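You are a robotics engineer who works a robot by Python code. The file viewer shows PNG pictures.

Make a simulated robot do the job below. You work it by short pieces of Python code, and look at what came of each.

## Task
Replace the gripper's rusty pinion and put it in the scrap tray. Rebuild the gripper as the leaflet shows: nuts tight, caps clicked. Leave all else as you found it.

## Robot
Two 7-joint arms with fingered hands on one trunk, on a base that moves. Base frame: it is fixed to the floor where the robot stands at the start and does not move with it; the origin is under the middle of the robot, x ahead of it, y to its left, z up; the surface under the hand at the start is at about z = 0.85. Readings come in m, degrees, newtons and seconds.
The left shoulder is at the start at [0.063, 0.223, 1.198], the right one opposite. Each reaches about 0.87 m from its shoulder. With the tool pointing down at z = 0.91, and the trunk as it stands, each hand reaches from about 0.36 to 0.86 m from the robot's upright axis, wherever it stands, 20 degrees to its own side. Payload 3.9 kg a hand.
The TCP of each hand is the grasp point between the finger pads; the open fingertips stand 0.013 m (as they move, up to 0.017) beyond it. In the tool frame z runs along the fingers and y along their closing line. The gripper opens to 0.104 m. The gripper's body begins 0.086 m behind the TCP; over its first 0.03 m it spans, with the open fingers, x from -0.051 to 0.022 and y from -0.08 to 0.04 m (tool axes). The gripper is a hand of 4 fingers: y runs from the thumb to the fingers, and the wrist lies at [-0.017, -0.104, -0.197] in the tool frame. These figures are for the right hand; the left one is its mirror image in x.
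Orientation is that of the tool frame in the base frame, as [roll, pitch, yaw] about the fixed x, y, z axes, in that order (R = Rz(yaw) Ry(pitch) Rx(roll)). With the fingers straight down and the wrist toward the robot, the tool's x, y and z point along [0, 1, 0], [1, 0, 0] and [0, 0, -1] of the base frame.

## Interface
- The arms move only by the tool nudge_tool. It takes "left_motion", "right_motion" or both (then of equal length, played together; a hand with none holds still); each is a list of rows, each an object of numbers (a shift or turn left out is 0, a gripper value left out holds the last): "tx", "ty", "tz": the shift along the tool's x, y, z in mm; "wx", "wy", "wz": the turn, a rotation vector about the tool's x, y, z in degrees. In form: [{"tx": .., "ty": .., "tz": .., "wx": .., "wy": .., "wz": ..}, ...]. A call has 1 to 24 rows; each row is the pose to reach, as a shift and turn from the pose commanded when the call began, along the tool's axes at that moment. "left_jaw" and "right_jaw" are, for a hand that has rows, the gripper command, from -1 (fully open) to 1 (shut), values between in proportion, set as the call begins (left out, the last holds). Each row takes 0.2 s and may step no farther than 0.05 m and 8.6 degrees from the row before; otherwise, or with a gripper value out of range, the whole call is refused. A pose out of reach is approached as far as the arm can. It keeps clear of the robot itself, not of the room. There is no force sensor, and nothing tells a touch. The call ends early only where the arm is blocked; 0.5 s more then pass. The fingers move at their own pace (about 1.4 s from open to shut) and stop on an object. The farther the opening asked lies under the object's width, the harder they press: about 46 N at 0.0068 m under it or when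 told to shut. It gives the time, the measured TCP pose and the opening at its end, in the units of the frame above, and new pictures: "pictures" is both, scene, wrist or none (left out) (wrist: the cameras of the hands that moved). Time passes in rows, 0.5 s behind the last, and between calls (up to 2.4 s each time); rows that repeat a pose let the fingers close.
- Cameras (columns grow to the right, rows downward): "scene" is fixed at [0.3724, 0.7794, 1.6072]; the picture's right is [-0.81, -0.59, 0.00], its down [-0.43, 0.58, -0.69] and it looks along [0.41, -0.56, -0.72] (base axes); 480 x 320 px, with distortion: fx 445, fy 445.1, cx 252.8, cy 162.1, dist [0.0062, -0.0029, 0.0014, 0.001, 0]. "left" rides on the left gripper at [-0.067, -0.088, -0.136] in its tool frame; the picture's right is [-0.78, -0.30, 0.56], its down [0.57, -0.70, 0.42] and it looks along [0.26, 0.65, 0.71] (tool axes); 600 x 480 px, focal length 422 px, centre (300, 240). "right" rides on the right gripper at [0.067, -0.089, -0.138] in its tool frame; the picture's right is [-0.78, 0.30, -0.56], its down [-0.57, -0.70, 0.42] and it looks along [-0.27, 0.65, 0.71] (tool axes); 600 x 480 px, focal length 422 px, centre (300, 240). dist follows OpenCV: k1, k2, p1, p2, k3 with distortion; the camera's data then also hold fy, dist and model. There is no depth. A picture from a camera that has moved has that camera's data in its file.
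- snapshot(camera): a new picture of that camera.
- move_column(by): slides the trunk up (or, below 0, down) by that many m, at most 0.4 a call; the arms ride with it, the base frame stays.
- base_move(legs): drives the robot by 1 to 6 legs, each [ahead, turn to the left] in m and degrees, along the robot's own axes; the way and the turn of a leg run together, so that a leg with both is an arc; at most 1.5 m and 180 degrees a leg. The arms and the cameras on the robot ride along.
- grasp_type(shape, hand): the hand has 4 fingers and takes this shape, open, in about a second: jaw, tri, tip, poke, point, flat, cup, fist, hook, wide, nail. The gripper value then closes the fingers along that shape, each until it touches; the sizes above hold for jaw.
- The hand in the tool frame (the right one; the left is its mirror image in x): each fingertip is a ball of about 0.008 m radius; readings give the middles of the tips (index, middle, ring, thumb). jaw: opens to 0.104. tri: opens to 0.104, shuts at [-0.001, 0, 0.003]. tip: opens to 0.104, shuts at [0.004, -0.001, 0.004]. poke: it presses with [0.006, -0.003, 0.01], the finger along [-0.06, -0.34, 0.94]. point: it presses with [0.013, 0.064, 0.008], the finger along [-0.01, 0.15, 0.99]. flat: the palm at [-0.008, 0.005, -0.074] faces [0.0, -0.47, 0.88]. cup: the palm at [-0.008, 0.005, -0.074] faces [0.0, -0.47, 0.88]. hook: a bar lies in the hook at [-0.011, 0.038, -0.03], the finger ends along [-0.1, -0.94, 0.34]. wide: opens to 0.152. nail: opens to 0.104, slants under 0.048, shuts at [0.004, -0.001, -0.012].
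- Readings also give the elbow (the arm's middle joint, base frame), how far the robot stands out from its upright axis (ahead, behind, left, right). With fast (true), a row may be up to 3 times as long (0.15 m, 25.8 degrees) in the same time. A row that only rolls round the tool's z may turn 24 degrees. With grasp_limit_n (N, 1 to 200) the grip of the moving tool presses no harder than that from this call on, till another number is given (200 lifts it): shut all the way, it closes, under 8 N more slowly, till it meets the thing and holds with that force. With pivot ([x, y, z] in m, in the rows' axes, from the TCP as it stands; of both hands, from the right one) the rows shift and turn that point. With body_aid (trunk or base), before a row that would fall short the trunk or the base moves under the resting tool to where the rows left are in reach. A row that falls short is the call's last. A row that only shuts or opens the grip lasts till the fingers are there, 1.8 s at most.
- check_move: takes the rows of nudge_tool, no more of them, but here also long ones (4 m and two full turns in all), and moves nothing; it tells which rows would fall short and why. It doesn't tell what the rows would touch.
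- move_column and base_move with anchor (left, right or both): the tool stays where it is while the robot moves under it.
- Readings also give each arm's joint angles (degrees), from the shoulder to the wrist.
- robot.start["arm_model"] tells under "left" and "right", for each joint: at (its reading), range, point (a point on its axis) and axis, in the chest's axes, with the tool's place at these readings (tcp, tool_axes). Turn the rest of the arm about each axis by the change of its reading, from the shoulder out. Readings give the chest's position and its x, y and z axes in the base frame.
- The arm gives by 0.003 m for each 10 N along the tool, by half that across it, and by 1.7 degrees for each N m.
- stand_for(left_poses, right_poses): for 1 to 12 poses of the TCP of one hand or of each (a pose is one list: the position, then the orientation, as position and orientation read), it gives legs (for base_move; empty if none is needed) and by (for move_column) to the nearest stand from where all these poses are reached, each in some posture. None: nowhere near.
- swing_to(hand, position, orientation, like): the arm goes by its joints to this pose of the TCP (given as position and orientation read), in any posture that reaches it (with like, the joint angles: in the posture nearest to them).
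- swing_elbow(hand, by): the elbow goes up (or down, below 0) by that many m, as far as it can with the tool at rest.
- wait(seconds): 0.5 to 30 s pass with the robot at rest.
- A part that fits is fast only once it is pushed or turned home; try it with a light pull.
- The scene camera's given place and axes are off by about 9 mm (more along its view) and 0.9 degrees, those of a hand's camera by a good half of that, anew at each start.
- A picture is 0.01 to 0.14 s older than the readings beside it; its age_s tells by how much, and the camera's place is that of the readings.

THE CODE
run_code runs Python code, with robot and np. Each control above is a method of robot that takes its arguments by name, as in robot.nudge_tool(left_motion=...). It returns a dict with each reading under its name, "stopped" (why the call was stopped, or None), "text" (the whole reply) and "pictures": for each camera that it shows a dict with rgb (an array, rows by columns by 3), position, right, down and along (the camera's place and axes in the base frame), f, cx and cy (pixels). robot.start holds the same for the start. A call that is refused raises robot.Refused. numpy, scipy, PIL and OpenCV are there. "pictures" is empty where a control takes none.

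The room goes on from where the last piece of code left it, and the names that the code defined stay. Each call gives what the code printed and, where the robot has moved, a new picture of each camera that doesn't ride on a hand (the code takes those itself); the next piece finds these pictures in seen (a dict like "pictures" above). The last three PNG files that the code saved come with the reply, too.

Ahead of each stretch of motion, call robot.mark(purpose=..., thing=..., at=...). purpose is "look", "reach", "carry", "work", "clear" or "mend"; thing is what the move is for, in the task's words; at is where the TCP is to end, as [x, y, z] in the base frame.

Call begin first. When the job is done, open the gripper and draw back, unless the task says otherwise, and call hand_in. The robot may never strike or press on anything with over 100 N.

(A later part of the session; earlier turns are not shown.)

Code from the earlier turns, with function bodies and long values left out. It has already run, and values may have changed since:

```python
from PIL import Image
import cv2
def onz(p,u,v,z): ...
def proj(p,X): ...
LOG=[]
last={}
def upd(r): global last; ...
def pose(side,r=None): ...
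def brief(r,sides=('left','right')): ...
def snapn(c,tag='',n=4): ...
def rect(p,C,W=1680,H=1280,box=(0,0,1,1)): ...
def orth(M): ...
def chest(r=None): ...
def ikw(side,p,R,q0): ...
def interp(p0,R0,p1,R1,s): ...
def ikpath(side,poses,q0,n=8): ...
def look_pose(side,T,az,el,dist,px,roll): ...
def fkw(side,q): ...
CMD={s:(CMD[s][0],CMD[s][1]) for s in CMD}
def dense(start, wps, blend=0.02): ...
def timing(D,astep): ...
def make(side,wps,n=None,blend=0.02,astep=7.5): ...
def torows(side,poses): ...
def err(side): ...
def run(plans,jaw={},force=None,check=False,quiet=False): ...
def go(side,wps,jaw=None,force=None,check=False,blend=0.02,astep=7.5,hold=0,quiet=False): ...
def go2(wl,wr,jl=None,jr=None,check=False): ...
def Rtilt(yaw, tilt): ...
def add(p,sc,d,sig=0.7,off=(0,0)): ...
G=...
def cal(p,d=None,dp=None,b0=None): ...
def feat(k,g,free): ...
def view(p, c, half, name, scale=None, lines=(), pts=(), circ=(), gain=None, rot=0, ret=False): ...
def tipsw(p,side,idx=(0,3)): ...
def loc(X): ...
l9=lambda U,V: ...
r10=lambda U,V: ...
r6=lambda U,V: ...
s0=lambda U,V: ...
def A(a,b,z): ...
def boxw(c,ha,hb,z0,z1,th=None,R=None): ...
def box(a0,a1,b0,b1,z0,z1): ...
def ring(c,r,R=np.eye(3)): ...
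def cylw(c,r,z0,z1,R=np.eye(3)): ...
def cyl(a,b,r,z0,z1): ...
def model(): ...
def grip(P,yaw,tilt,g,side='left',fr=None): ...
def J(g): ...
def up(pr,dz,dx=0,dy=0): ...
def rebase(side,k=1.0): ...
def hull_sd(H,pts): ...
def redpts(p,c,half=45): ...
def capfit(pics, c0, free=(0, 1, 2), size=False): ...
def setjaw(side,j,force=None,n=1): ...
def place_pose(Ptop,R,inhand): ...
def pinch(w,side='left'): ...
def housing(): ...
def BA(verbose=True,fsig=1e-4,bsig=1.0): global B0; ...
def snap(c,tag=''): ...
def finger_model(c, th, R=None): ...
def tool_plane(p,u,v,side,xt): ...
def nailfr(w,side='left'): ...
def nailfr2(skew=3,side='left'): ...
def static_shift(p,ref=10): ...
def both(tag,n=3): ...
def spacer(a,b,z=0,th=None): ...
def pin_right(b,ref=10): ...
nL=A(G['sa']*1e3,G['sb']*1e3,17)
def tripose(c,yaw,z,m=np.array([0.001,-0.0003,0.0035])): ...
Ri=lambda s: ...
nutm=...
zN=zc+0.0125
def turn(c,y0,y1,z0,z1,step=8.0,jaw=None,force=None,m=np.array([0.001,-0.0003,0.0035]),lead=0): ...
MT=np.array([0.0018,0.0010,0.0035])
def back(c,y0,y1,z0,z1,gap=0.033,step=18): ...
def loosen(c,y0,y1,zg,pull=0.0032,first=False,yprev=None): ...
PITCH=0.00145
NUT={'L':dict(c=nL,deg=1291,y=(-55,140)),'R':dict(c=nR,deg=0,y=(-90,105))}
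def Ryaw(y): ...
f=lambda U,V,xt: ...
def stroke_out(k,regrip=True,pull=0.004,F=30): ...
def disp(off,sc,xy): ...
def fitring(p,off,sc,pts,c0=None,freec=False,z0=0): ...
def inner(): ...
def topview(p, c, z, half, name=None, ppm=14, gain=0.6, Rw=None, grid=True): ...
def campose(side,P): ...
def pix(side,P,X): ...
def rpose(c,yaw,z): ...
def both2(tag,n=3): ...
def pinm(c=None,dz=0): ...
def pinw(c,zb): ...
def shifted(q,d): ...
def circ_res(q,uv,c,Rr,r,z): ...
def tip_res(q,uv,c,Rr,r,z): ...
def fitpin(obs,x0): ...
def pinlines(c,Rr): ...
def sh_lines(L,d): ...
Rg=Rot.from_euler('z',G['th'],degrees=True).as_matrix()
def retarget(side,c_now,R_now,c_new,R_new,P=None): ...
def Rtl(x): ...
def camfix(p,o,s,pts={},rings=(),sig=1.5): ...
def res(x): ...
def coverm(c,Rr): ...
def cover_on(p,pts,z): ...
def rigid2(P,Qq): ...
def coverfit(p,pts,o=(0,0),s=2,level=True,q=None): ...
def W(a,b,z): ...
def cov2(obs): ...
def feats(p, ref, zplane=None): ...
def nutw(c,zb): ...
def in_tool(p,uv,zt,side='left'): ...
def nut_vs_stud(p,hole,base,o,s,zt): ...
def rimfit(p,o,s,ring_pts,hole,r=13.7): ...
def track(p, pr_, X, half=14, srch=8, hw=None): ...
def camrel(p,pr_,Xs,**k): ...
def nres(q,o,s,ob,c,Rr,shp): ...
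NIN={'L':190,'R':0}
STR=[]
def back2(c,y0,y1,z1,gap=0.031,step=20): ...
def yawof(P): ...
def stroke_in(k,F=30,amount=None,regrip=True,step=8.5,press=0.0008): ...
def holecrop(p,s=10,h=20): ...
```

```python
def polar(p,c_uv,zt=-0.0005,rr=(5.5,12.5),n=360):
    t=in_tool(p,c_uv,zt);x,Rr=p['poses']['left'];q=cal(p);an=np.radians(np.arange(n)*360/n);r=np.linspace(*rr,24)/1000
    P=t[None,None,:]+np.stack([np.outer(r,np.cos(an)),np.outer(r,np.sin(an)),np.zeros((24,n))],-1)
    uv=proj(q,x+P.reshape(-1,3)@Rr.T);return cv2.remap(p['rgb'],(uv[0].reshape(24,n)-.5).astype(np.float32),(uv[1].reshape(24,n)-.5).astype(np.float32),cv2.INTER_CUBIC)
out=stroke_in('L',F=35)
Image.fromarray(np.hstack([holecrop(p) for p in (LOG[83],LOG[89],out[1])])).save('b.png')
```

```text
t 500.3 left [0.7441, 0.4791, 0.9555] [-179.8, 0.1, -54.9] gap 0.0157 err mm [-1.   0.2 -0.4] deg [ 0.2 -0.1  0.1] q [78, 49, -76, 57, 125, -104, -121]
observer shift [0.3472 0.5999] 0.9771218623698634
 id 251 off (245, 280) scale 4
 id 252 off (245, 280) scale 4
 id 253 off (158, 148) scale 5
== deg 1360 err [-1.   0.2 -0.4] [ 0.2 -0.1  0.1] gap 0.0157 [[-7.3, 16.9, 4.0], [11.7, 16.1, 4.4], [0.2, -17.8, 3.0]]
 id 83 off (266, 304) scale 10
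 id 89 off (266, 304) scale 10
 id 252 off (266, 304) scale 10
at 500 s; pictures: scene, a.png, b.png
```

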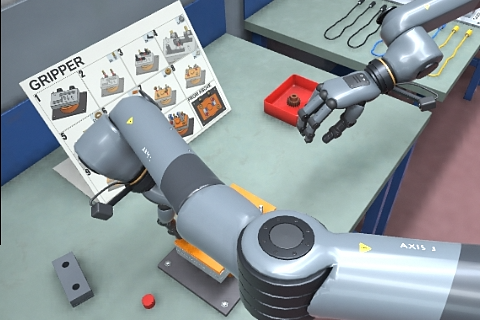

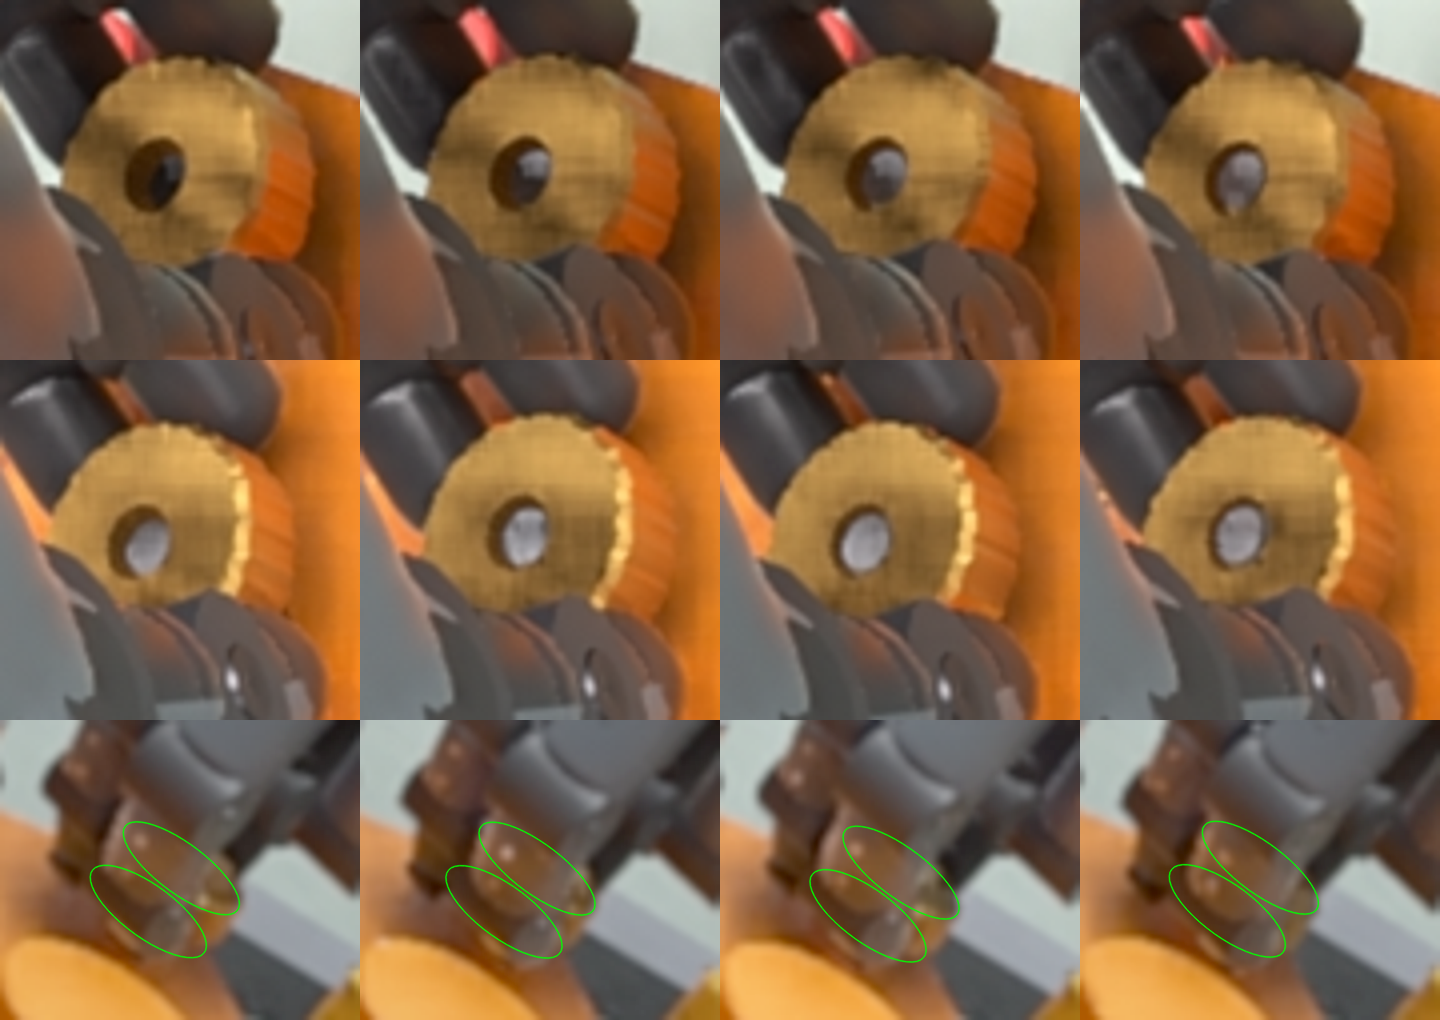

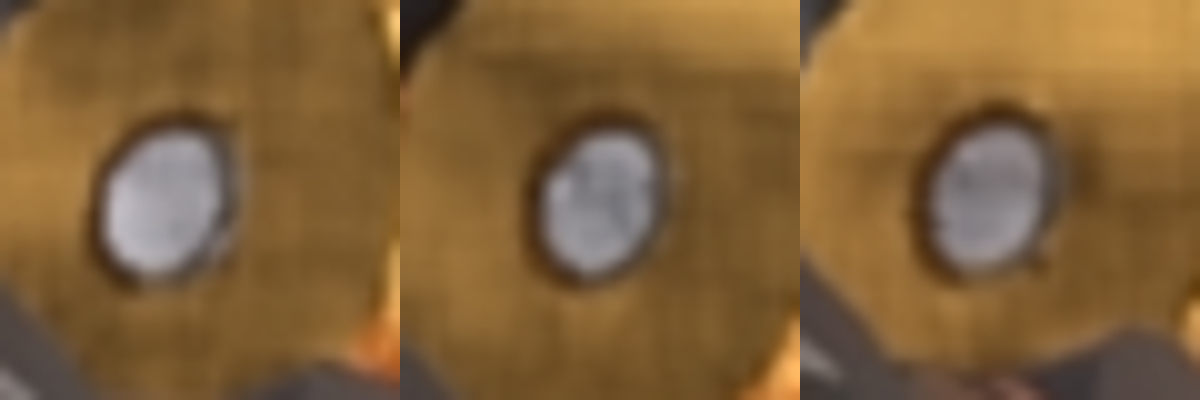

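```python
def tighten(k,ystart,F=40,inc=30,nmax=6,thr=0.7,regrip=True):
    N=NUT[k];c=N['c'];zg=zN+0.0002
    if regrip:
        back2(c,yawof(CMD['left']),ystart,zg);run({'left':[CMD['left']]},{'left':1},F,quiet=True)
    y=yawof(CMD['left']);ps=[snapn('left','tight0',4)];print('start',err('left')[1].round(2))
    for i in range(nmax):
        r=turn(c,y,y-inc,zg-0.0005,zg-0.0005,5,m=MT);y-=inc;NIN[k]+=inc
        ps.append(snapn('left','tight',4));e=err('left')[1]
        print('   deg',round(NIN[k]),'yaw err',e.round(2),np.round(np.array(last['left_fingertips'])[[0,1,3]]*1e3,1).tolist())
        if r['stopped'] or abs(e[2])>thr: break
    ims=[view(p,(288,322),(42,42),'',5,gain=1.0,ret=True) for p in ps[-6:]]
    while len(ims)%3: ims.append(0*ims[0])
    Image.fromarray(np.vstack([np.hstack(ims[i:i+3]) for i in range(0,len(ims),3)])).save('a.png')
    return ps
ps=tighten('L',110,nmax=5)
```

```text
start [-0.19 -0.07 -0.3 ]
t 506.2 left [0.7441, 0.4743, 0.9551] [179.9, 0.3, 80.1] gap 0.015 err mm [ 0.1 -0.9 -1.3] deg [-0.3 -0.   0.1] q [73, 86, -91, 120, 53, -40, 60]
   deg 1390 yaw err [-0.31 -0.05  0.1 ] [[-8.5, 15.8, 3.7], [11.6, 17.8, 3.3], [1.3, -18.1, 2.9]]
t 507.9 left [0.7413, 0.4755, 0.9567] [179.7, 0.3, 50.4] gap 0.015 err mm [-2.1 -0.6  0.3] deg [-0.4 -0.   0.4] q [79, 86, -92, 112, 94, -31, 0]
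   deg 1420 yaw err [-0.42 -0.04  0.4 ] [[-8.5, 15.8, 3.7], [11.6, 17.8, 3.3], [1.1, -17.3, 1.8]]
t 509.6 left [0.7408, 0.4764, 0.9553] [179.9, 0.3, 20.1] gap 0.0148 err mm [-2.5 -0.7 -1.1] deg [-0.2  0.2  0.1] q [75, 79, -82, 95, 127, -51, -53]
   deg 1450 yaw err [-0.2   0.25  0.1 ] [[-8.5, 15.3, 3.7], [11.6, 17.8, 3.3], [-0.7, -16.5, 4.0]]
t 511.5 left [0.7415, 0.4802, 0.9556] [179.9, 0.2, -9.9] gap 0.0148 err mm [-2.2  2.1 -0.8] deg [-0.1  0.2  0.1] q [74, 67, -76, 77, 133, -75, -83]
   deg 1480 yaw err [-0.06  0.21  0.1 ] [[-8.5, 15.3, 3.7], [11.6, 17.8, 3.3], [-0.9, -17.2, 2.3]]
t 513.3 left [0.7435, 0.4809, 0.956] [179.7, -0.2, -39.6] gap 0.0148 err mm [-1.1  2.2 -0.4] deg [-0.4  0.   0.4] q [77, 55, -75, 62, 129, -96, -108]
   deg 1510 yaw err [-0.36  0.04  0.4 ] [[-8.5, 15.3, 3.7], [11.6, 17.8, 3.3], [-0.9, -17.2, 2.3]]
 id 254 off (246, 280) scale 5
 id 255 off (246, 280) scale 5
 id 256 off (246, 280) scale 5
 id 257 off (246, 280) scale 5
 id 258 off (246, 280) scale 5
 id 259 off (246, 280) scale 5
at 513 s; pictures: scene, a.png
```

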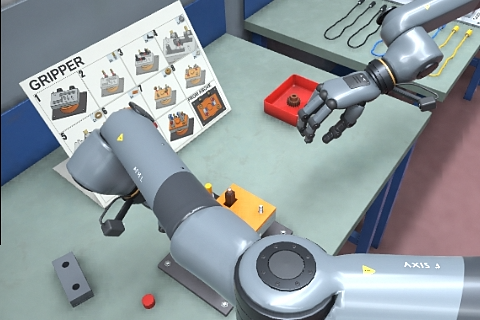

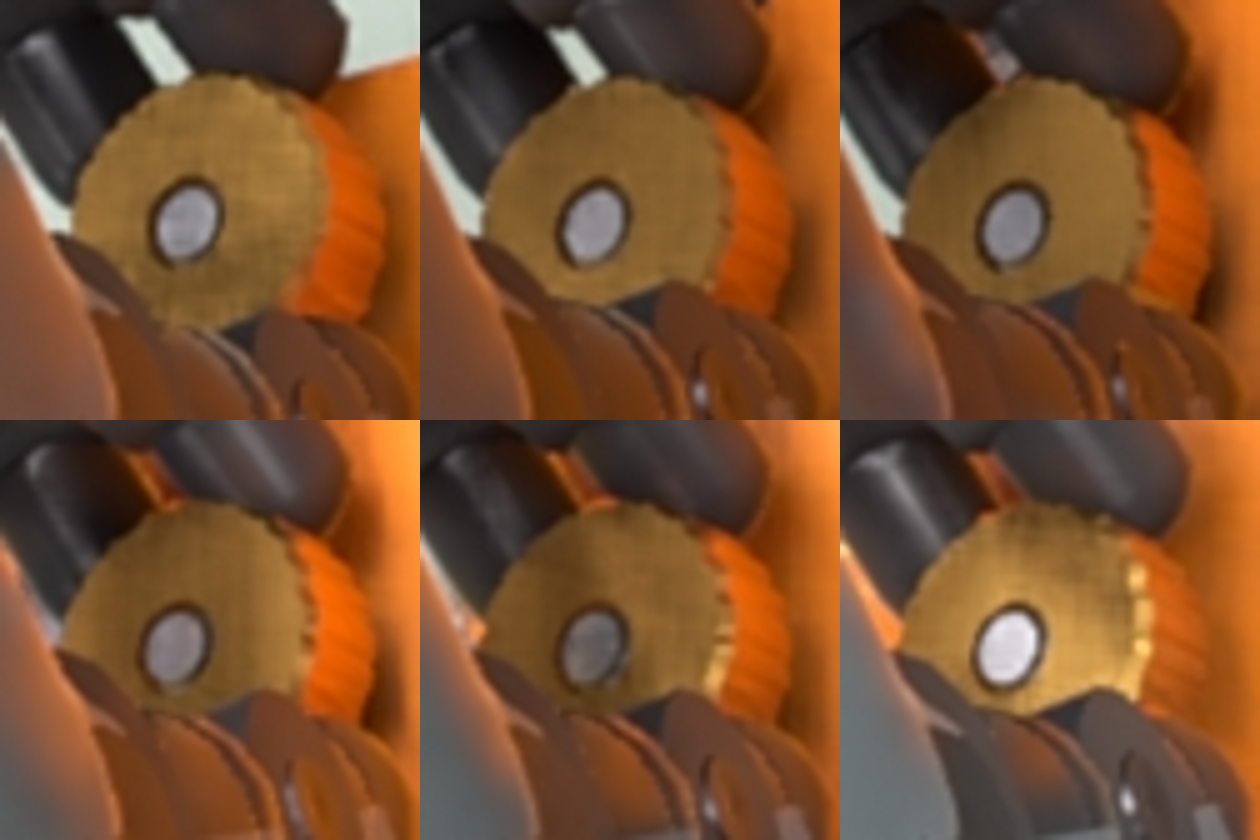

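```python
def studc(p,guess=(284,324),h=12):
    x0,y0=int(guess[0]-h),int(guess[1]-h);im=p['rgb'][y0:y0+2*h,x0:x0+2*h].astype(float)
    m=(im[...,2]/(im[...,0]+1)>0.75)&(im[...,2]>60);ys,xs=np.nonzero(m);return (x0+xs.mean()+.5,y0+ys.mean()+.5)
def side_unwrap(p,n=720):
    uv=studc(p);t=in_tool(p,uv,-0.001);x,Rr=p['poses']['left'];q=cal(p);an=np.radians(np.arange(n)*240/n+90)
    prof=[(r,0.0) for r in np.linspace(9,13.3,20)]+[(14.3,z) for z in np.linspace(0.6,10,44)];prof=np.array(prof)/1000
    P=t+np.stack([np.outer(prof[:,0],np.cos(an)),np.outer(prof[:,0],np.sin(an)),np.repeat(prof[:,1:],n,1)],-1)
    u=proj(q,x+P.reshape(-1,3)@Rr.T);m=len(prof)
    im=cv2.remap(p['rgb'],(u[0].reshape(m,n)-.5).astype(np.float32),(u[1].reshape(m,n)-.5).astype(np.float32),cv2.INTER_CUBIC)
    g=im.astype(np.float32).mean(2);g=g-cv2.GaussianBlur(g,(0,0),sigmaX=20,sigmaY=0.5)
    return np.vstack([im,np.repeat(np.clip(128+8*g,0,255).astype(np.uint8)[...,None],3,2)])
im=np.vstack([side_unwrap(p) for p in ps]);Image.fromarray(im).resize((1440,int(im.shape[0]*1.4))).save('a.png')
```

```text
at 513 s; pictures: a.png
```

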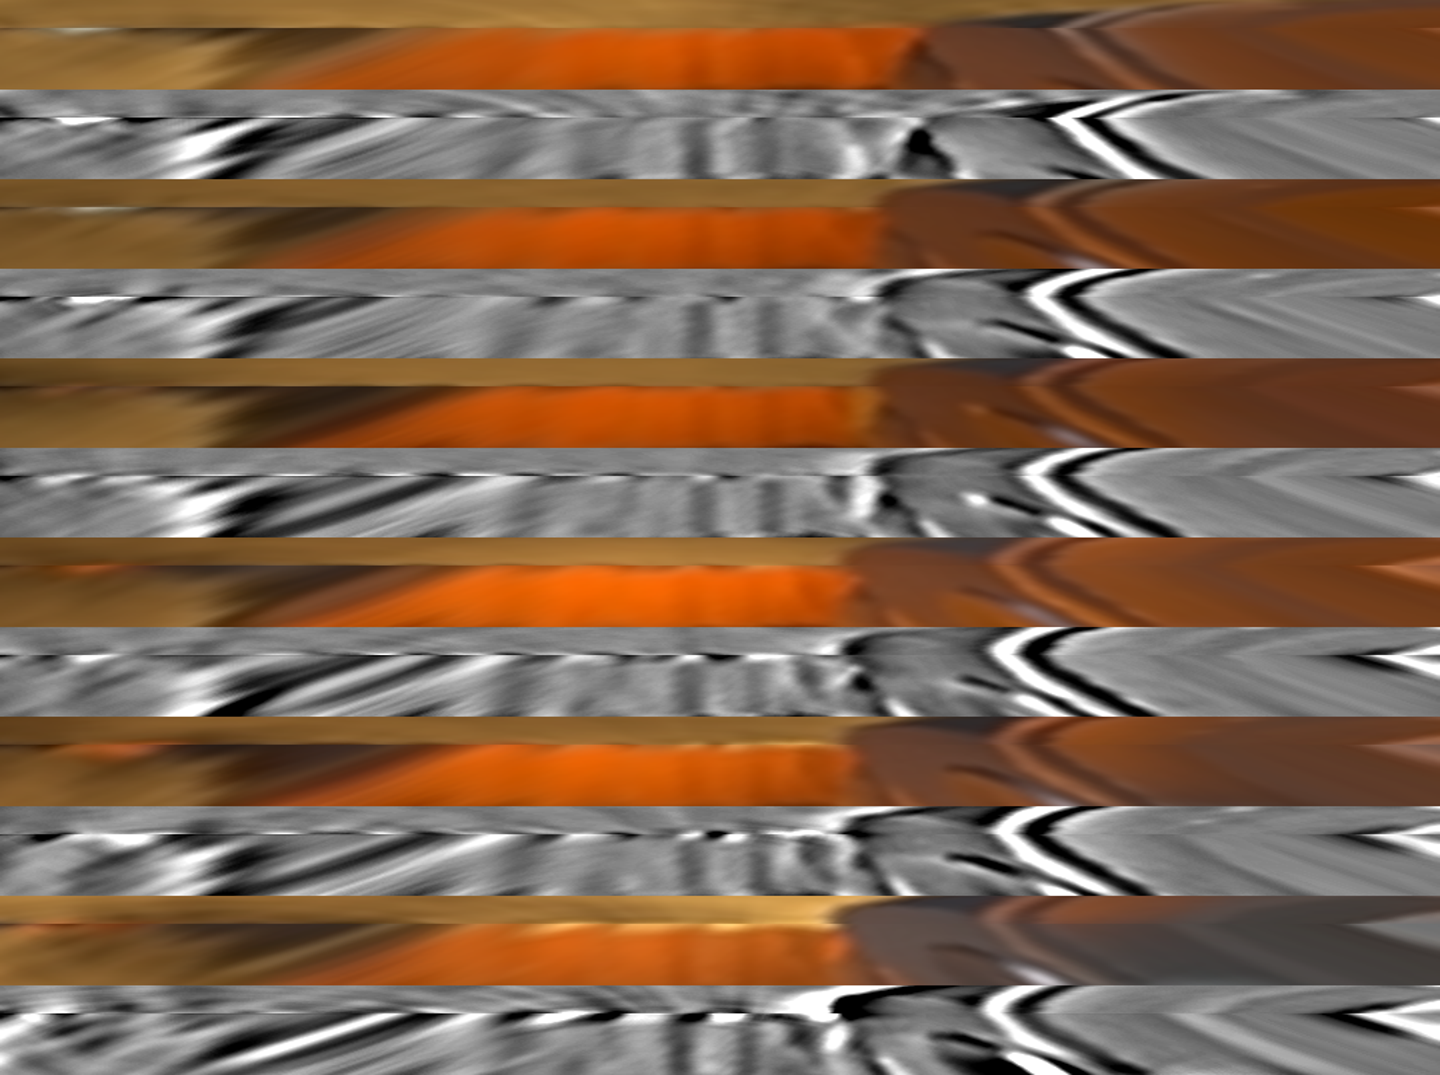

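```python
def holecrop(p,s=12,h=14):
    return view(p,studc(p),h,'',s,gain=1.0,ret=True)
rows=[[LOG[81],LOG[83],LOG[85],LOG[89]],[LOG[249],LOG[252],ps[0],ps[1]],[ps[2],ps[3],ps[4],ps[5]]]
Image.fromarray(np.vstack([np.hstack([holecrop(p) for p in r]) for r in rows])).save('a.png')
im=np.vstack([side_unwrap(LOG[i]) for i in (81,83,85,87,251,252)]);Image.fromarray(im).resize((1440,int(im.shape[0]*1.4))).save('b.png')
```

```text
id 81 off (275, 311) scale 12
 id 83 off (269, 311) scale 12
 id 85 off (270, 310) scale 12
 id 89 off (272, 310) scale 12
 id 249 off (267, 312) scale 12
 id 252 off (271, 310) scale 12
 id 254 off (270, 311) scale 12
 id 255 off (267, 311) scale 12
 id 256 off (267, 311) scale 12
 id 257 off (267, 311) scale 12
 id 258 off (267, 311) scale 12
 id 259 off (266, 312) scale 12
at 513 s; pictures: a.png, b.png
```

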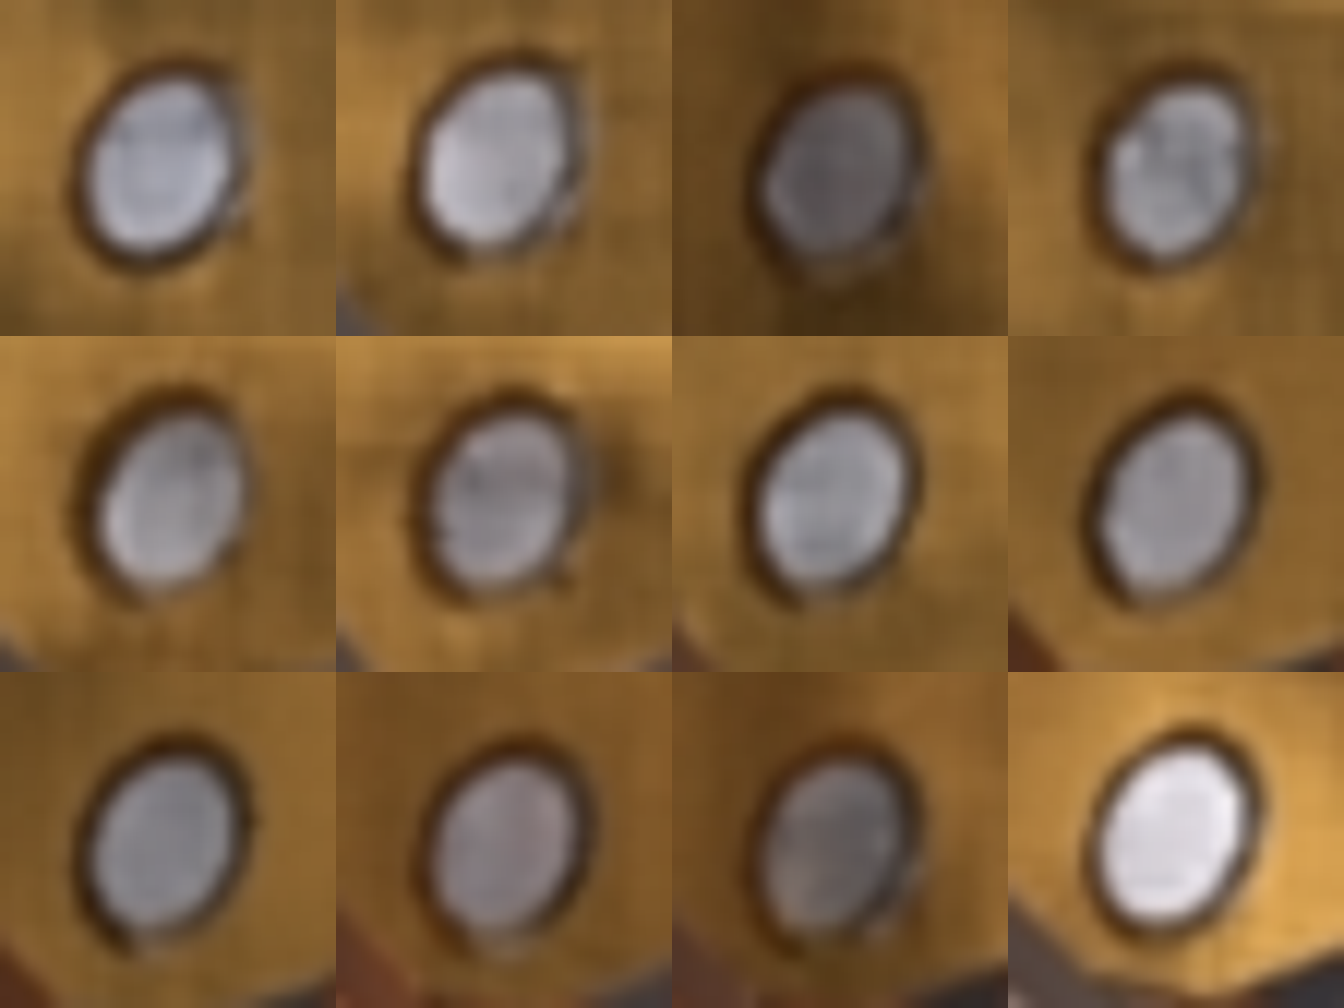

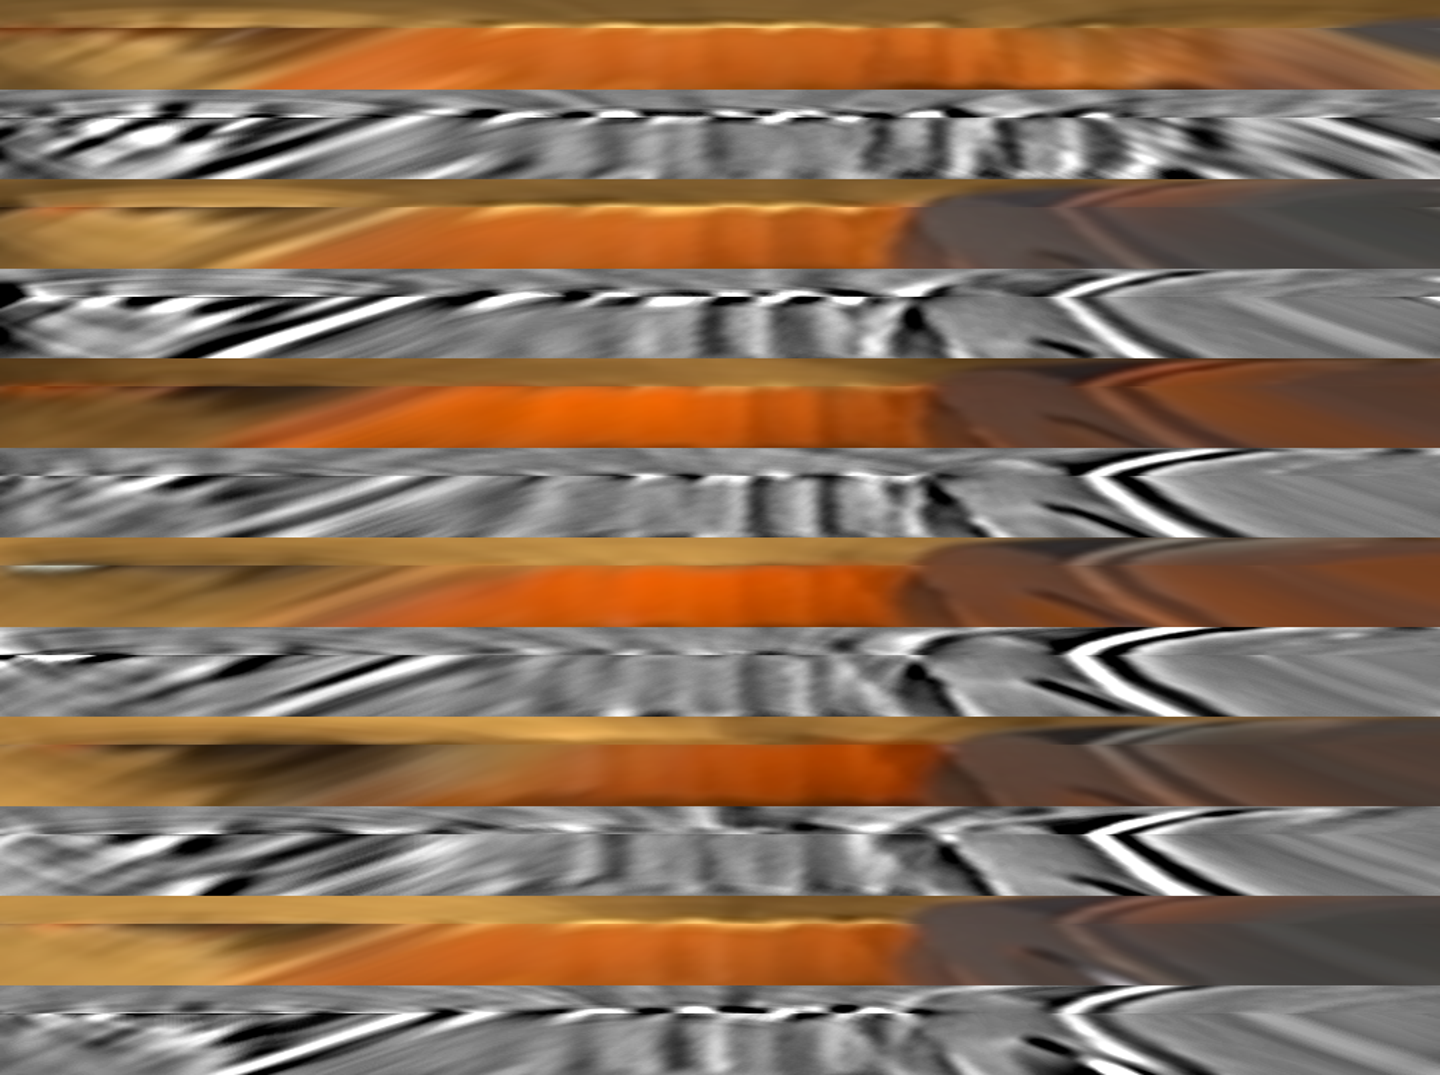

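```python
pa=snapn('left','t_a',8)
turn(nL,-40,-47,zN-0.0003,zN-0.0003,3.5,m=MT);NIN['L']+=7
pb=snapn('left','t_b',8);print(err('left'))
im=np.vstack([side_unwrap(p) for p in (pa,pb)]);Image.fromarray(im).resize((1440,int(im.shape[0]*2))).save('b.png')
Image.fromarray(np.hstack([view(p,np.array(studc(p))+[6,0],(40,40),'',8,gain=1.0,ret=True) for p in (pa,pb)])).save('a.png')
```

```text
t 514.2 left [0.744, 0.4812, 0.956] [179.9, 0.0, -46.5] gap 0.0149 err mm [-0.8  2.4 -0.4] deg [-0.1  0.1  0.5] q [77, 53, -75, 60, 127, -100, -114]
(array([-0.7948,  2.3969, -0.389 ]), array([-0.0685,  0.0728,  0.5   ]))
 id 260 off (246, 286) scale 8
 id 261 off (246, 285) scale 8
at 514 s; pictures: scene, b.png, a.png
```

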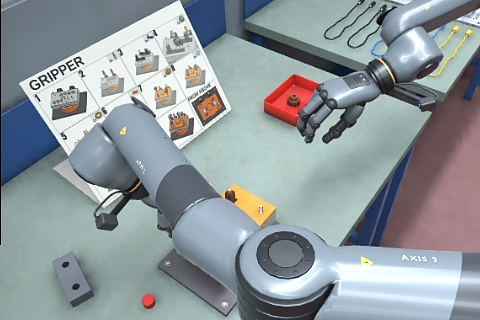

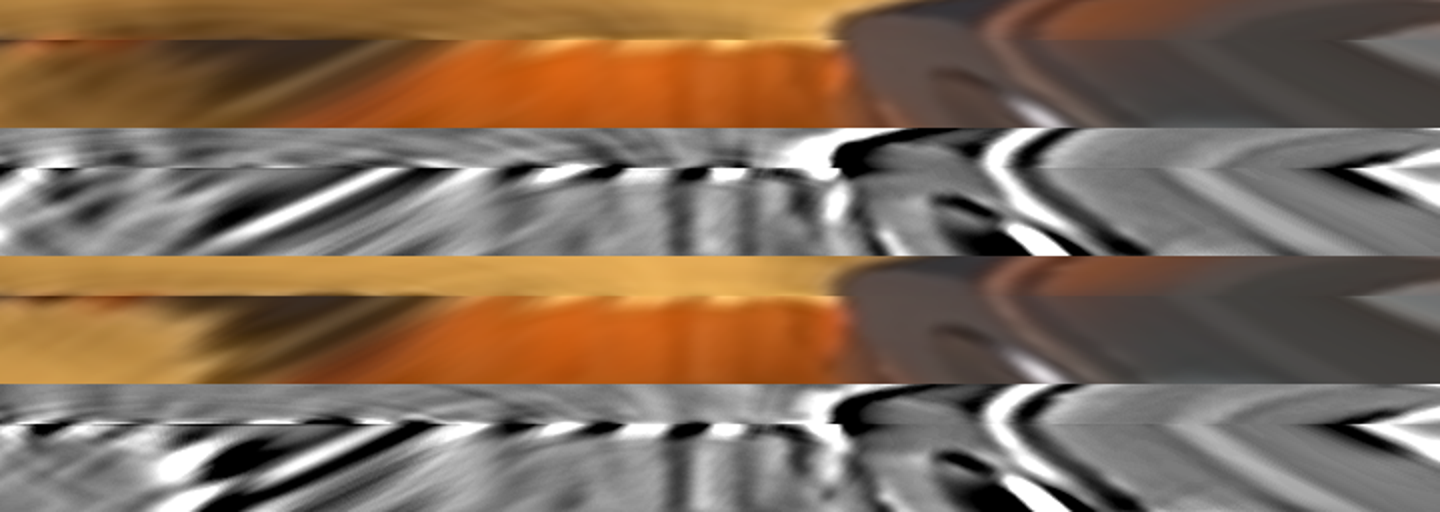

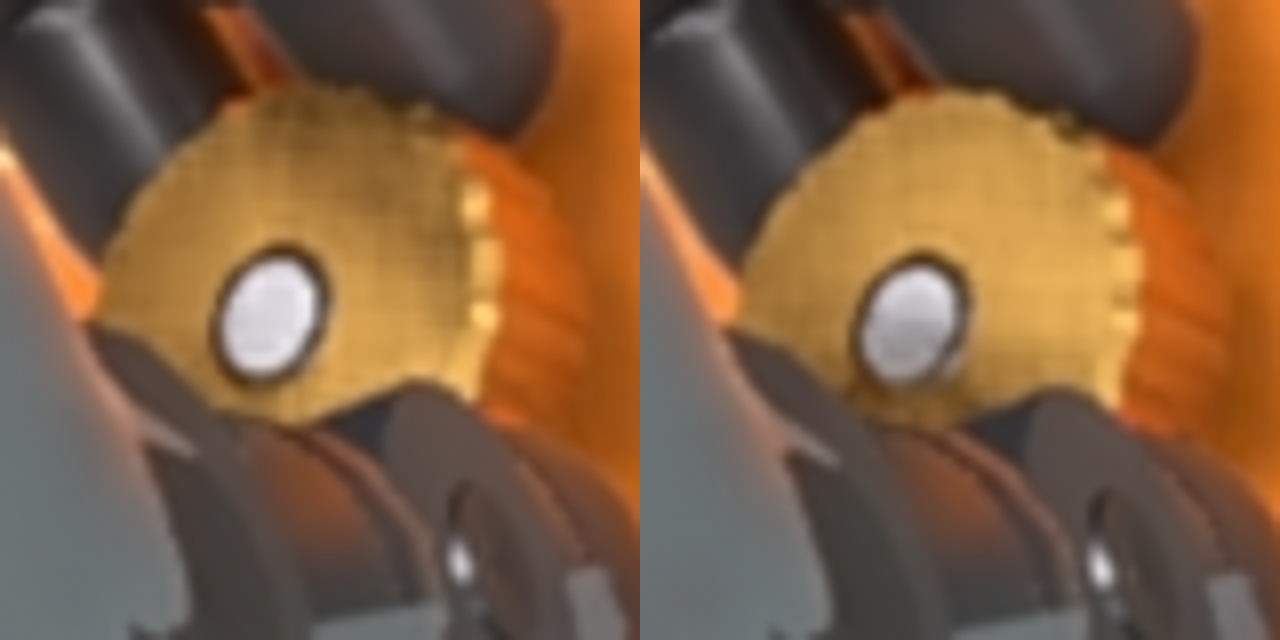

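```python
def holemeas(p):
    c=np.array(studc(p));h=14;S=6;x0,y0=int(c[0]-h),int(c[1]-h)
    im=cv2.resize(p['rgb'][y0:y0+2*h,x0:x0+2*h].astype(np.float32),None,fx=S,fy=S,interpolation=cv2.INTER_CUBIC)
    cc=(c-[x0,y0])*S-.5;an=np.radians(np.arange(0,360,10));rr=np.arange(2*S,12.5*S,1.0)
    mx=(cc[0]+np.outer(np.cos(an),rr)).astype(np.float32);my=(cc[1]+np.outer(np.sin(an),rr)).astype(np.float32)
    pol=cv2.remap(im,mx,my,cv2.INTER_LINEAR);Pi=[];Po=[]
    for a,row in zip(an,pol):
        B=row[:,2];g=np.gradient(B);i=np.argmin(g[:int(7*S)]);Pi.append(cc+rr[i]*np.array([np.cos(a),np.sin(a)]))
        Rr=row[:,0];g=np.gradient(Rr);j=i+np.argmax(g[i:]);Po.append(cc+rr[j]*np.array([np.cos(a),np.sin(a)]))
    ei=cv2.fitEllipse(np.array(Pi,np.float32));eo=cv2.fitEllipse(np.array(Po,np.float32))
    d=(np.array(ei[0])-eo[0])/S;return d,np.array(ei[1])/S,np.array(eo[1])/S
for nm,p in [('out0',LOG[81]),('out0',LOG[83]),('out45',LOG[85]),('out180',LOG[87]),('out180',LOG[89]),('out360',LOG[91]),('out545',LOG[93]),('R out0',LOG[116]),('R out175',LOG[118]),('in970',LOG[246]),('in1165',LOG[249]),('in1165',LOG[251]),('in1360',LOG[252])]+[('in%d'%(1360+30*i),p) for i,p in enumerate(ps)]+[('1510',pa),('1517',pb)]:
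    try:
        d,a,b=holemeas(p);print(nm,p['id'],d.round(2),'along',round(d@[0.92,0.39],2),a.round(1),b.round(1))
    except Exception as ex: print(nm,ex)
```

```text
out0 81 [-0.22  0.02] along -0.19 [10.8 14.5] [14.9 19.6]
out0 83 [-0.3  -0.13] along -0.32 [10.8 14.4] [15.2 19.5]
out45 85 [ 0.05 -0.11] along 0.01 [10.7 14.2] [14.4 20. ]
out180 87 [0.25 0.08] along 0.26 [11.1 14.6] [14.8 19.6]
out180 89 [0.28 0.27] along 0.36 [10.7 14.1] [14.5 19.4]
out360 91 [0.67 0.3 ] along 0.73 [10.9 14.2] [15.8 19.3]
out545 93 [0.49 0.58] along 0.68 [10.5 14.9] [18.  22.1]
R out0 116 [ 0.   -0.37] along -0.14 [12.4 14. ] [17.5 19.3]
R out175 118 [0.38 0.01] along 0.35 [10.8 14.7] [14.9 19.5]
in970 246 [0.6  0.18] along 0.63 [10.2 14.4] [18.4 19.8]
in1165 249 [0.67 0.28] along 0.73 [11.  14.7] [15.5 19.2]
in1165 251 [0.74 0.36] along 0.82 [10.2 14.5] [14.8 19.3]
in1360 252 [-0.74  0.21] along -0.6 [10.6 14.6] [16.  21.1]
in1360 254 [0.23 0.14] along 0.27 [10.9 14.8] [14.9 19.2]
in1390 255 [ 0.15 -0.19] along 0.07 [10.8 14.6] [14.3 19.6]
in1420 256 [0.04 0.05] along 0.06 [10.9 14.1] [14.4 19.1]
in1450 257 [-0.   -0.06] along -0.03 [10.8 14.2] [14.5 19.6]
in1480 258 [-0.09 -0.06] along -0.11 [10.3 15. ] [14. 20.]
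in1510 259 [-0.1  -0.18] along -0.16 [10.6 14.8] [14.4 19.2]
1510 260 [-0.04 -0.24] along -0.13 [10.6 14.6] [14.3 19.4]
1517 261 [-0.09 -0.25] along -0.18 [10.5 14.6] [14.2 19.7]
at 514 s; pictures: none, as the robot has not moved
```

```python
ps=tighten('L',45,inc=22.5,nmax=4,thr=0.9)
for p in ps:
    d,a,b=holemeas(p);print(p['id'],round(d@[0.92,0.39],2))
im=np.vstack([side_unwrap(p) for p in ps]);Image.fromarray(im).resize((1440,int(im.shape[0]*1.4))).save('b.png')
```

```text
start [-0.21 -0.21 -0.  ]
t 520.4 left [0.7431, 0.4775, 0.9567] [179.7, 0.0, 23.3] gap 0.018 err mm [-0.1  0.5  0.3] deg [-0.3 -0.1  0.8] q [76, 79, -82, 97, 126, -48, -49]
   deg 1540 yaw err [-0.28 -0.12  0.8 ] [[-8.0, 17.6, 2.6], [11.2, 16.8, 2.9], [-2.7, -17.2, 1.5]]
t 521.9 left [0.7446, 0.4802, 0.9556] [179.6, -0.2, 0.8] gap 0.018 err mm [ 1.1  2.4 -0.8] deg [-0.4 -0.2  0.8] q [73, 71, -76, 84, 131, -67, -74]
   deg 1562 yaw err [-0.4 -0.2  0.8] [[-8.0, 17.6, 2.6], [11.2, 16.8, 2.9], [-2.2, -17.4, 2.3]]
t 523.6 left [0.7436, 0.4679, 0.9567] [179.4, 0.0, -22.8] gap 0.0062 err mm [ -0.4 -10.5   0.3] deg [-0.6  0.2 -0.3] q [74, 62, -74, 71, 131, -84, -93]
   deg 1584 yaw err [-0.55  0.23 -0.3 ] [[-8.2, 9.3, 2.6], [11.5, 9.0, 2.0], [11.1, 6.0, -6.7]]
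t 525.1 left [0.7392, 0.4678, 0.9575] [179.1, -0.1, -45.2] gap 0.0001 err mm [ -5.5 -11.    1.1] deg [-0.7  0.6 -0.2] q [77, 53, -75, 61, 128, -99, -112]
   deg 1607 yaw err [-0.71  0.57 -0.2 ] [[-6.7, 6.9, 4.9], [10.9, 7.9, 4.1], [11.9, 5.7, -4.1]]
 id 262 off (246, 280) scale 5
 id 263 off (246, 280) scale 5
 id 264 off (246, 280) scale 5
 id 265 off (246, 280) scale 5
 id 266 off (246, 280) scale 5
262 -0.12
263 -0.1
264 -0.13
code145:3: RuntimeWarning: Mean of empty slice.
  m=(im[...,2]/(im[...,0]+1)>0.75)&(im[...,2]>60);ys,xs=np.nonzero(m);return (x0+xs.mean()+.5,y0+ys.mean()+.5)
numpy/_core/_methods.py:144: RuntimeWarning: invalid value encountered in scalar divide
  ret = ret.dtype.type(ret / rcount)
Traceback (most recent call last):
  File "code149", line 3, in <module>
    d,a,b=holemeas(p);print(p['id'],round(d@[0.92,0.39],2))
          ~~~~~~~~^^^
  File "code148", line 2, in holemeas
    c=np.array(studc(p));h=14;S=6;x0,y0=int(c[0]-h),int(c[1]-h)
                                        ~~~^^^^^^^^
ValueError: cannot convert float NaN to integer
at 525 s; pictures: scene, a.png
```

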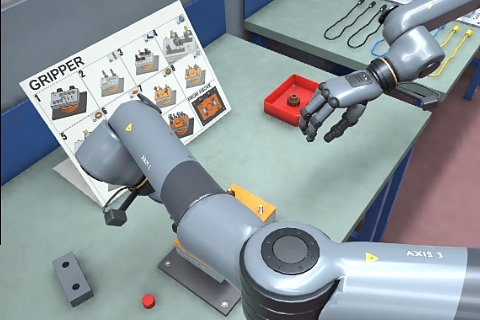

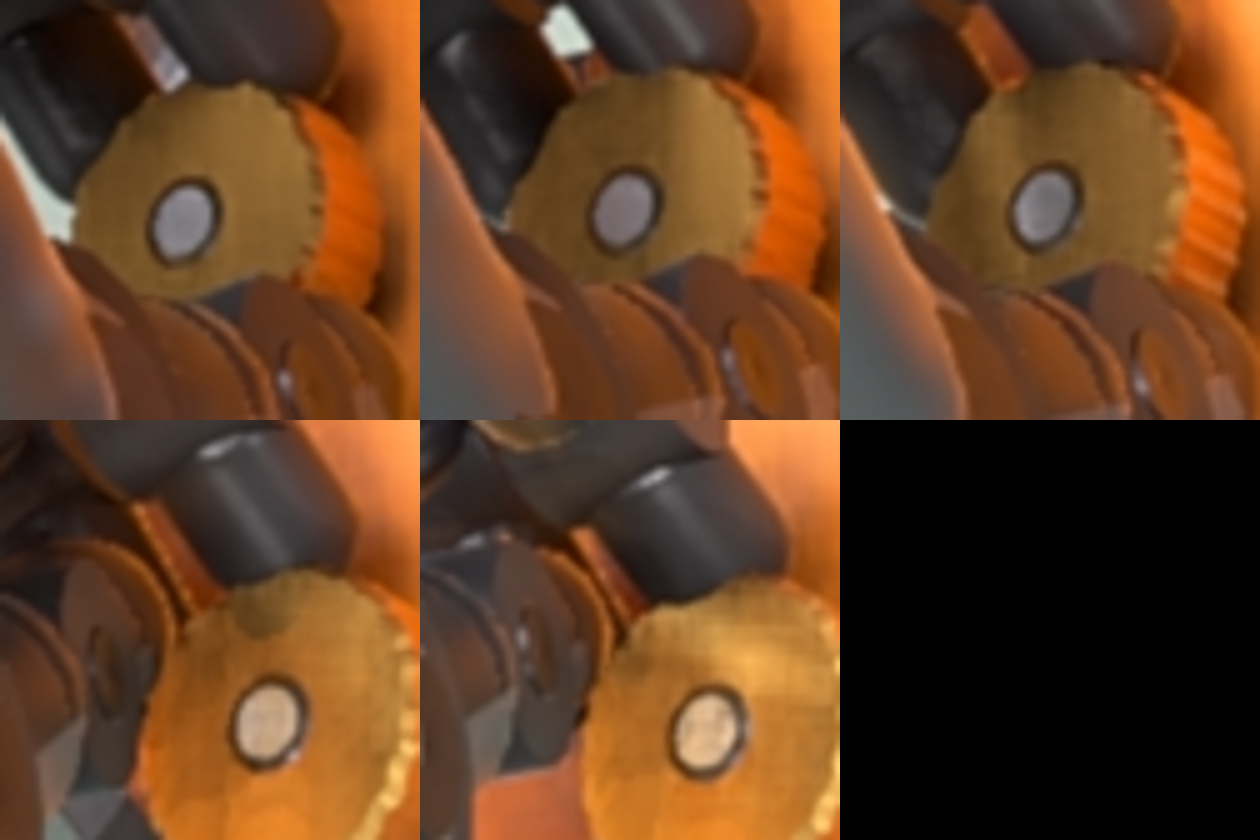

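```python
robot.mark(purpose='mend',thing='thumb nut',at=[0.738,0.466,0.99])
Pm=pose('left');c0=CMD['left']
P1=(np.r_[Pm[0][:2],c0[0][2]+0.001]+c0[1]@[0.001,0.0012,0],c0[1])
run({'left':[P1,P1,up(P1,0.004),up(P1,0.010),up(P1,0.018),up(P1,0.028)]},force=8)
pl,pr=both('after slip',3)
print(last['left_fingertips'])
view(pl,(300,240),(300,240),'a.png',scale=2)
view(pr,A(0,20,10),100,'b.png',scale=5,lines=coverm(A(0,0,0),Rg)[:1]+nutm(nL,0)[:2])
```

```text
t 526.7 left [0.7392, 0.4668, 0.9849] [180.0, 0.1, -45.1] gap 0.0001 err mm [ 0.1  0.6 -0.5] deg [ 0.1  0.1 -0.1] q [78, 55, -73, 65, 128, -100, -108]
observer shift [0.5554 0.538 ] 0.9774266439608967
[[-0.0074, 0.0008, 0.0013], [0.0104, 0.0056, 0.0052], [0.0294, -0.0038, -0.064], [0.0039, 0.0011, -0.0013]]
a.png id 267 off (0, 0) scale 2
b.png id 268 off (73, 96) scale 5
at 527 s; pictures: scene, a.png, b.png
```

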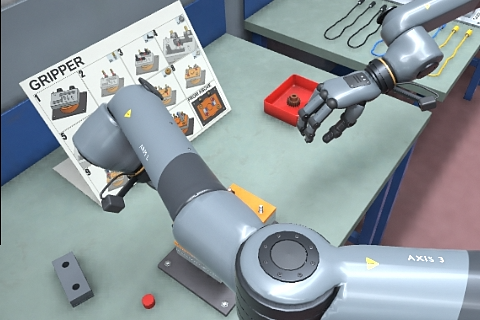

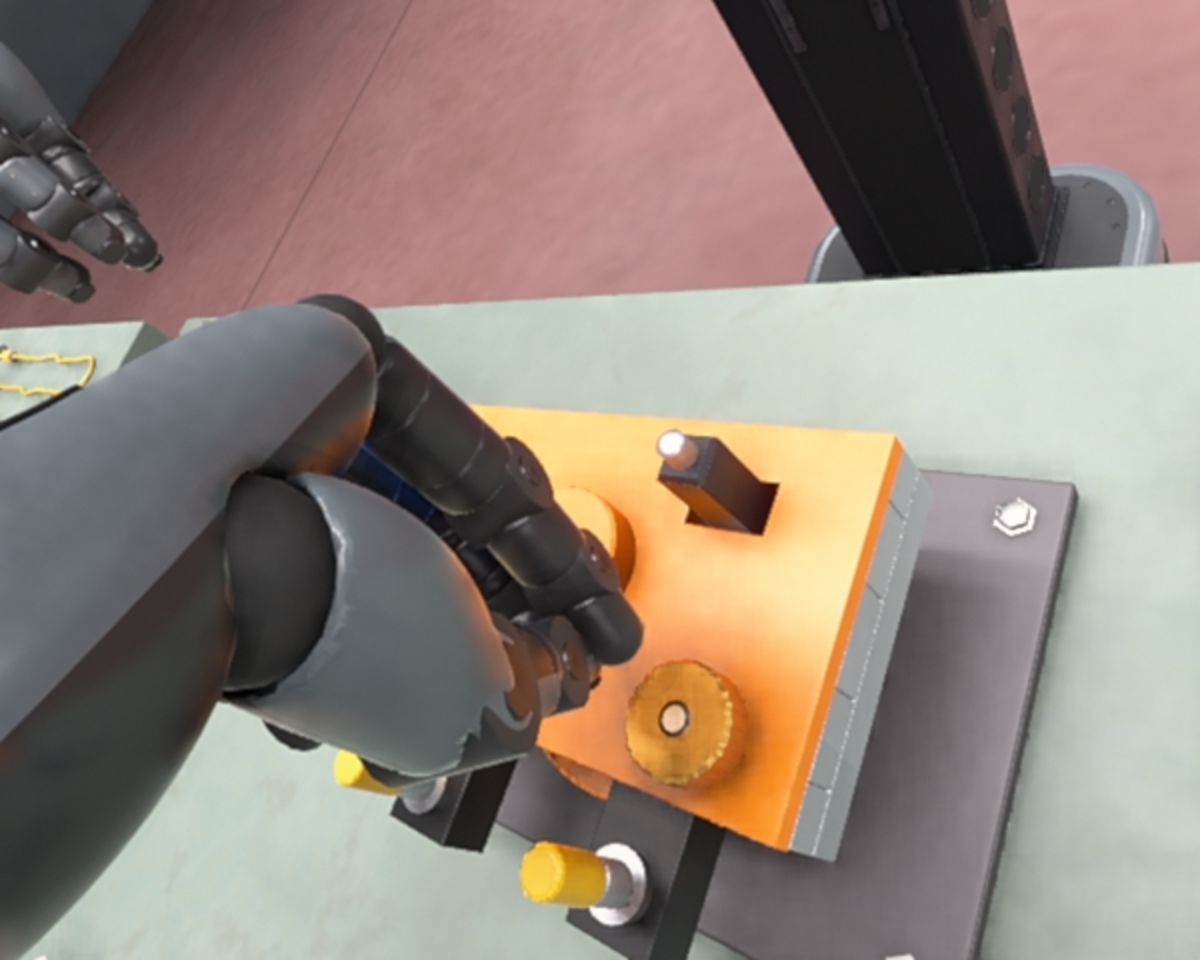

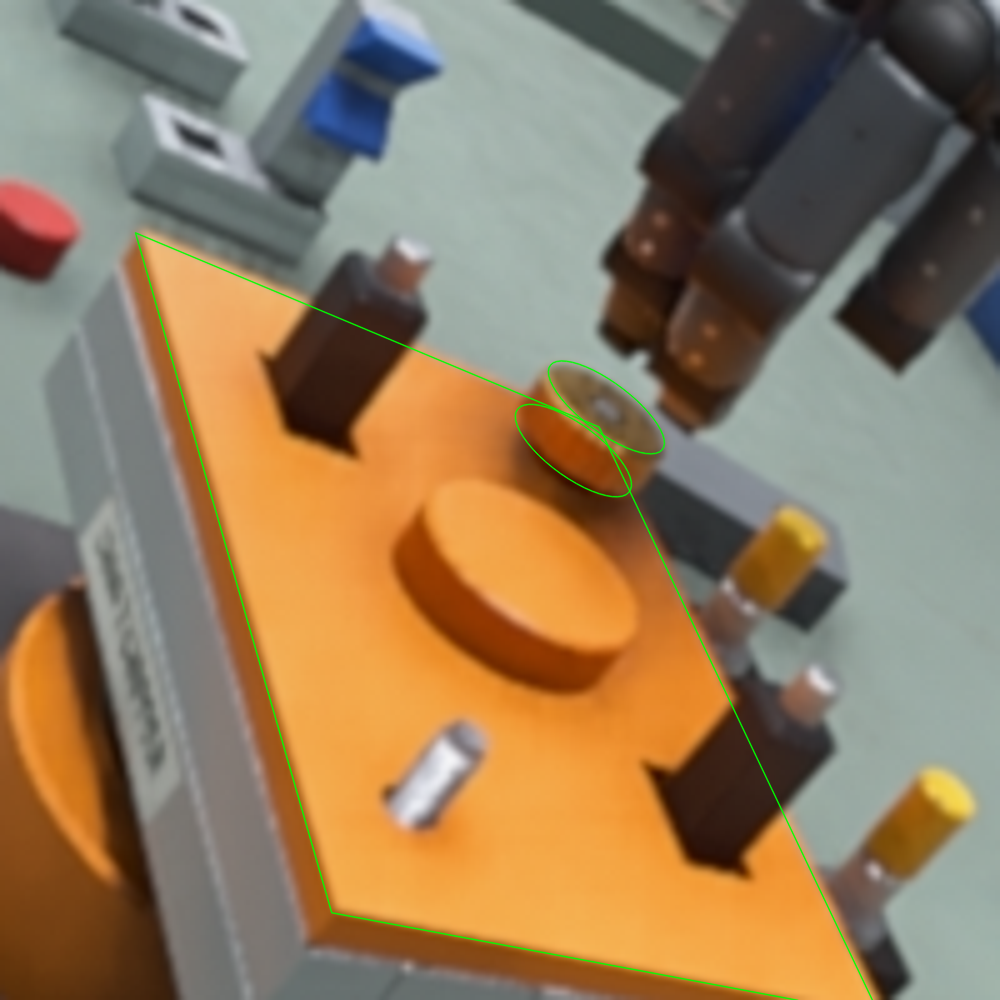

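```python
def knurl(p,uv=None,show=False,ztop=None):
    q=cal(p);uv=uv or studc(p);ztop=G['zc']+0.017 if ztop is None else ztop
    c=onz(q,*uv,ztop)-[0,0,0.0006];d=q['position']-c;a0=np.degrees(np.arctan2(d[1],d[0]))
    an=np.radians(a0+np.arange(-60,60,0.5));rr=np.linspace(11.5,16,46)/1000
    P=c+np.stack([np.outer(rr,np.cos(an)),np.outer(rr,np.sin(an)),np.zeros((46,len(an)))],-1);u=proj(q,P.reshape(-1,3))
    im=cv2.remap(p['rgb'].astype(np.float32),(u[0].reshape(46,-1)-.5).astype(np.float32),(u[1].reshape(46,-1)-.5).astype(np.float32),cv2.INTER_CUBIC)
    return np.degrees(an),im
def strip(p,uv=None):
    an,im=knurl(p,uv);out=np.zeros((46,720,3),np.uint8);idx=(np.round(an*2).astype(int))%720;out[:,idx]=np.clip(im,0,255)
    return out
L_=[(LOG[i],None) for i in (259,260,261,262,263,264)]+[(LOG[265],disp((246,280),5,(270,303))),(LOG[266],disp((246,280),5,(288,310))),(LOG[267],disp((0,0),2,(675,718)))]
im=np.vstack([np.roll(strip(p,uv),80,1)[:,:400] for p,uv in L_]);im=cv2.resize(im,None,fx=3.5,fy=2,interpolation=cv2.INTER_CUBIC)
for k in range(0,400,30): cv2.line(im,(int(k*3.5),0),(int(k*3.5),im.shape[0]),(0,255,255),1)
Image.fromarray(im).save('a.png')
```

```text
at 527 s; pictures: a.png
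```

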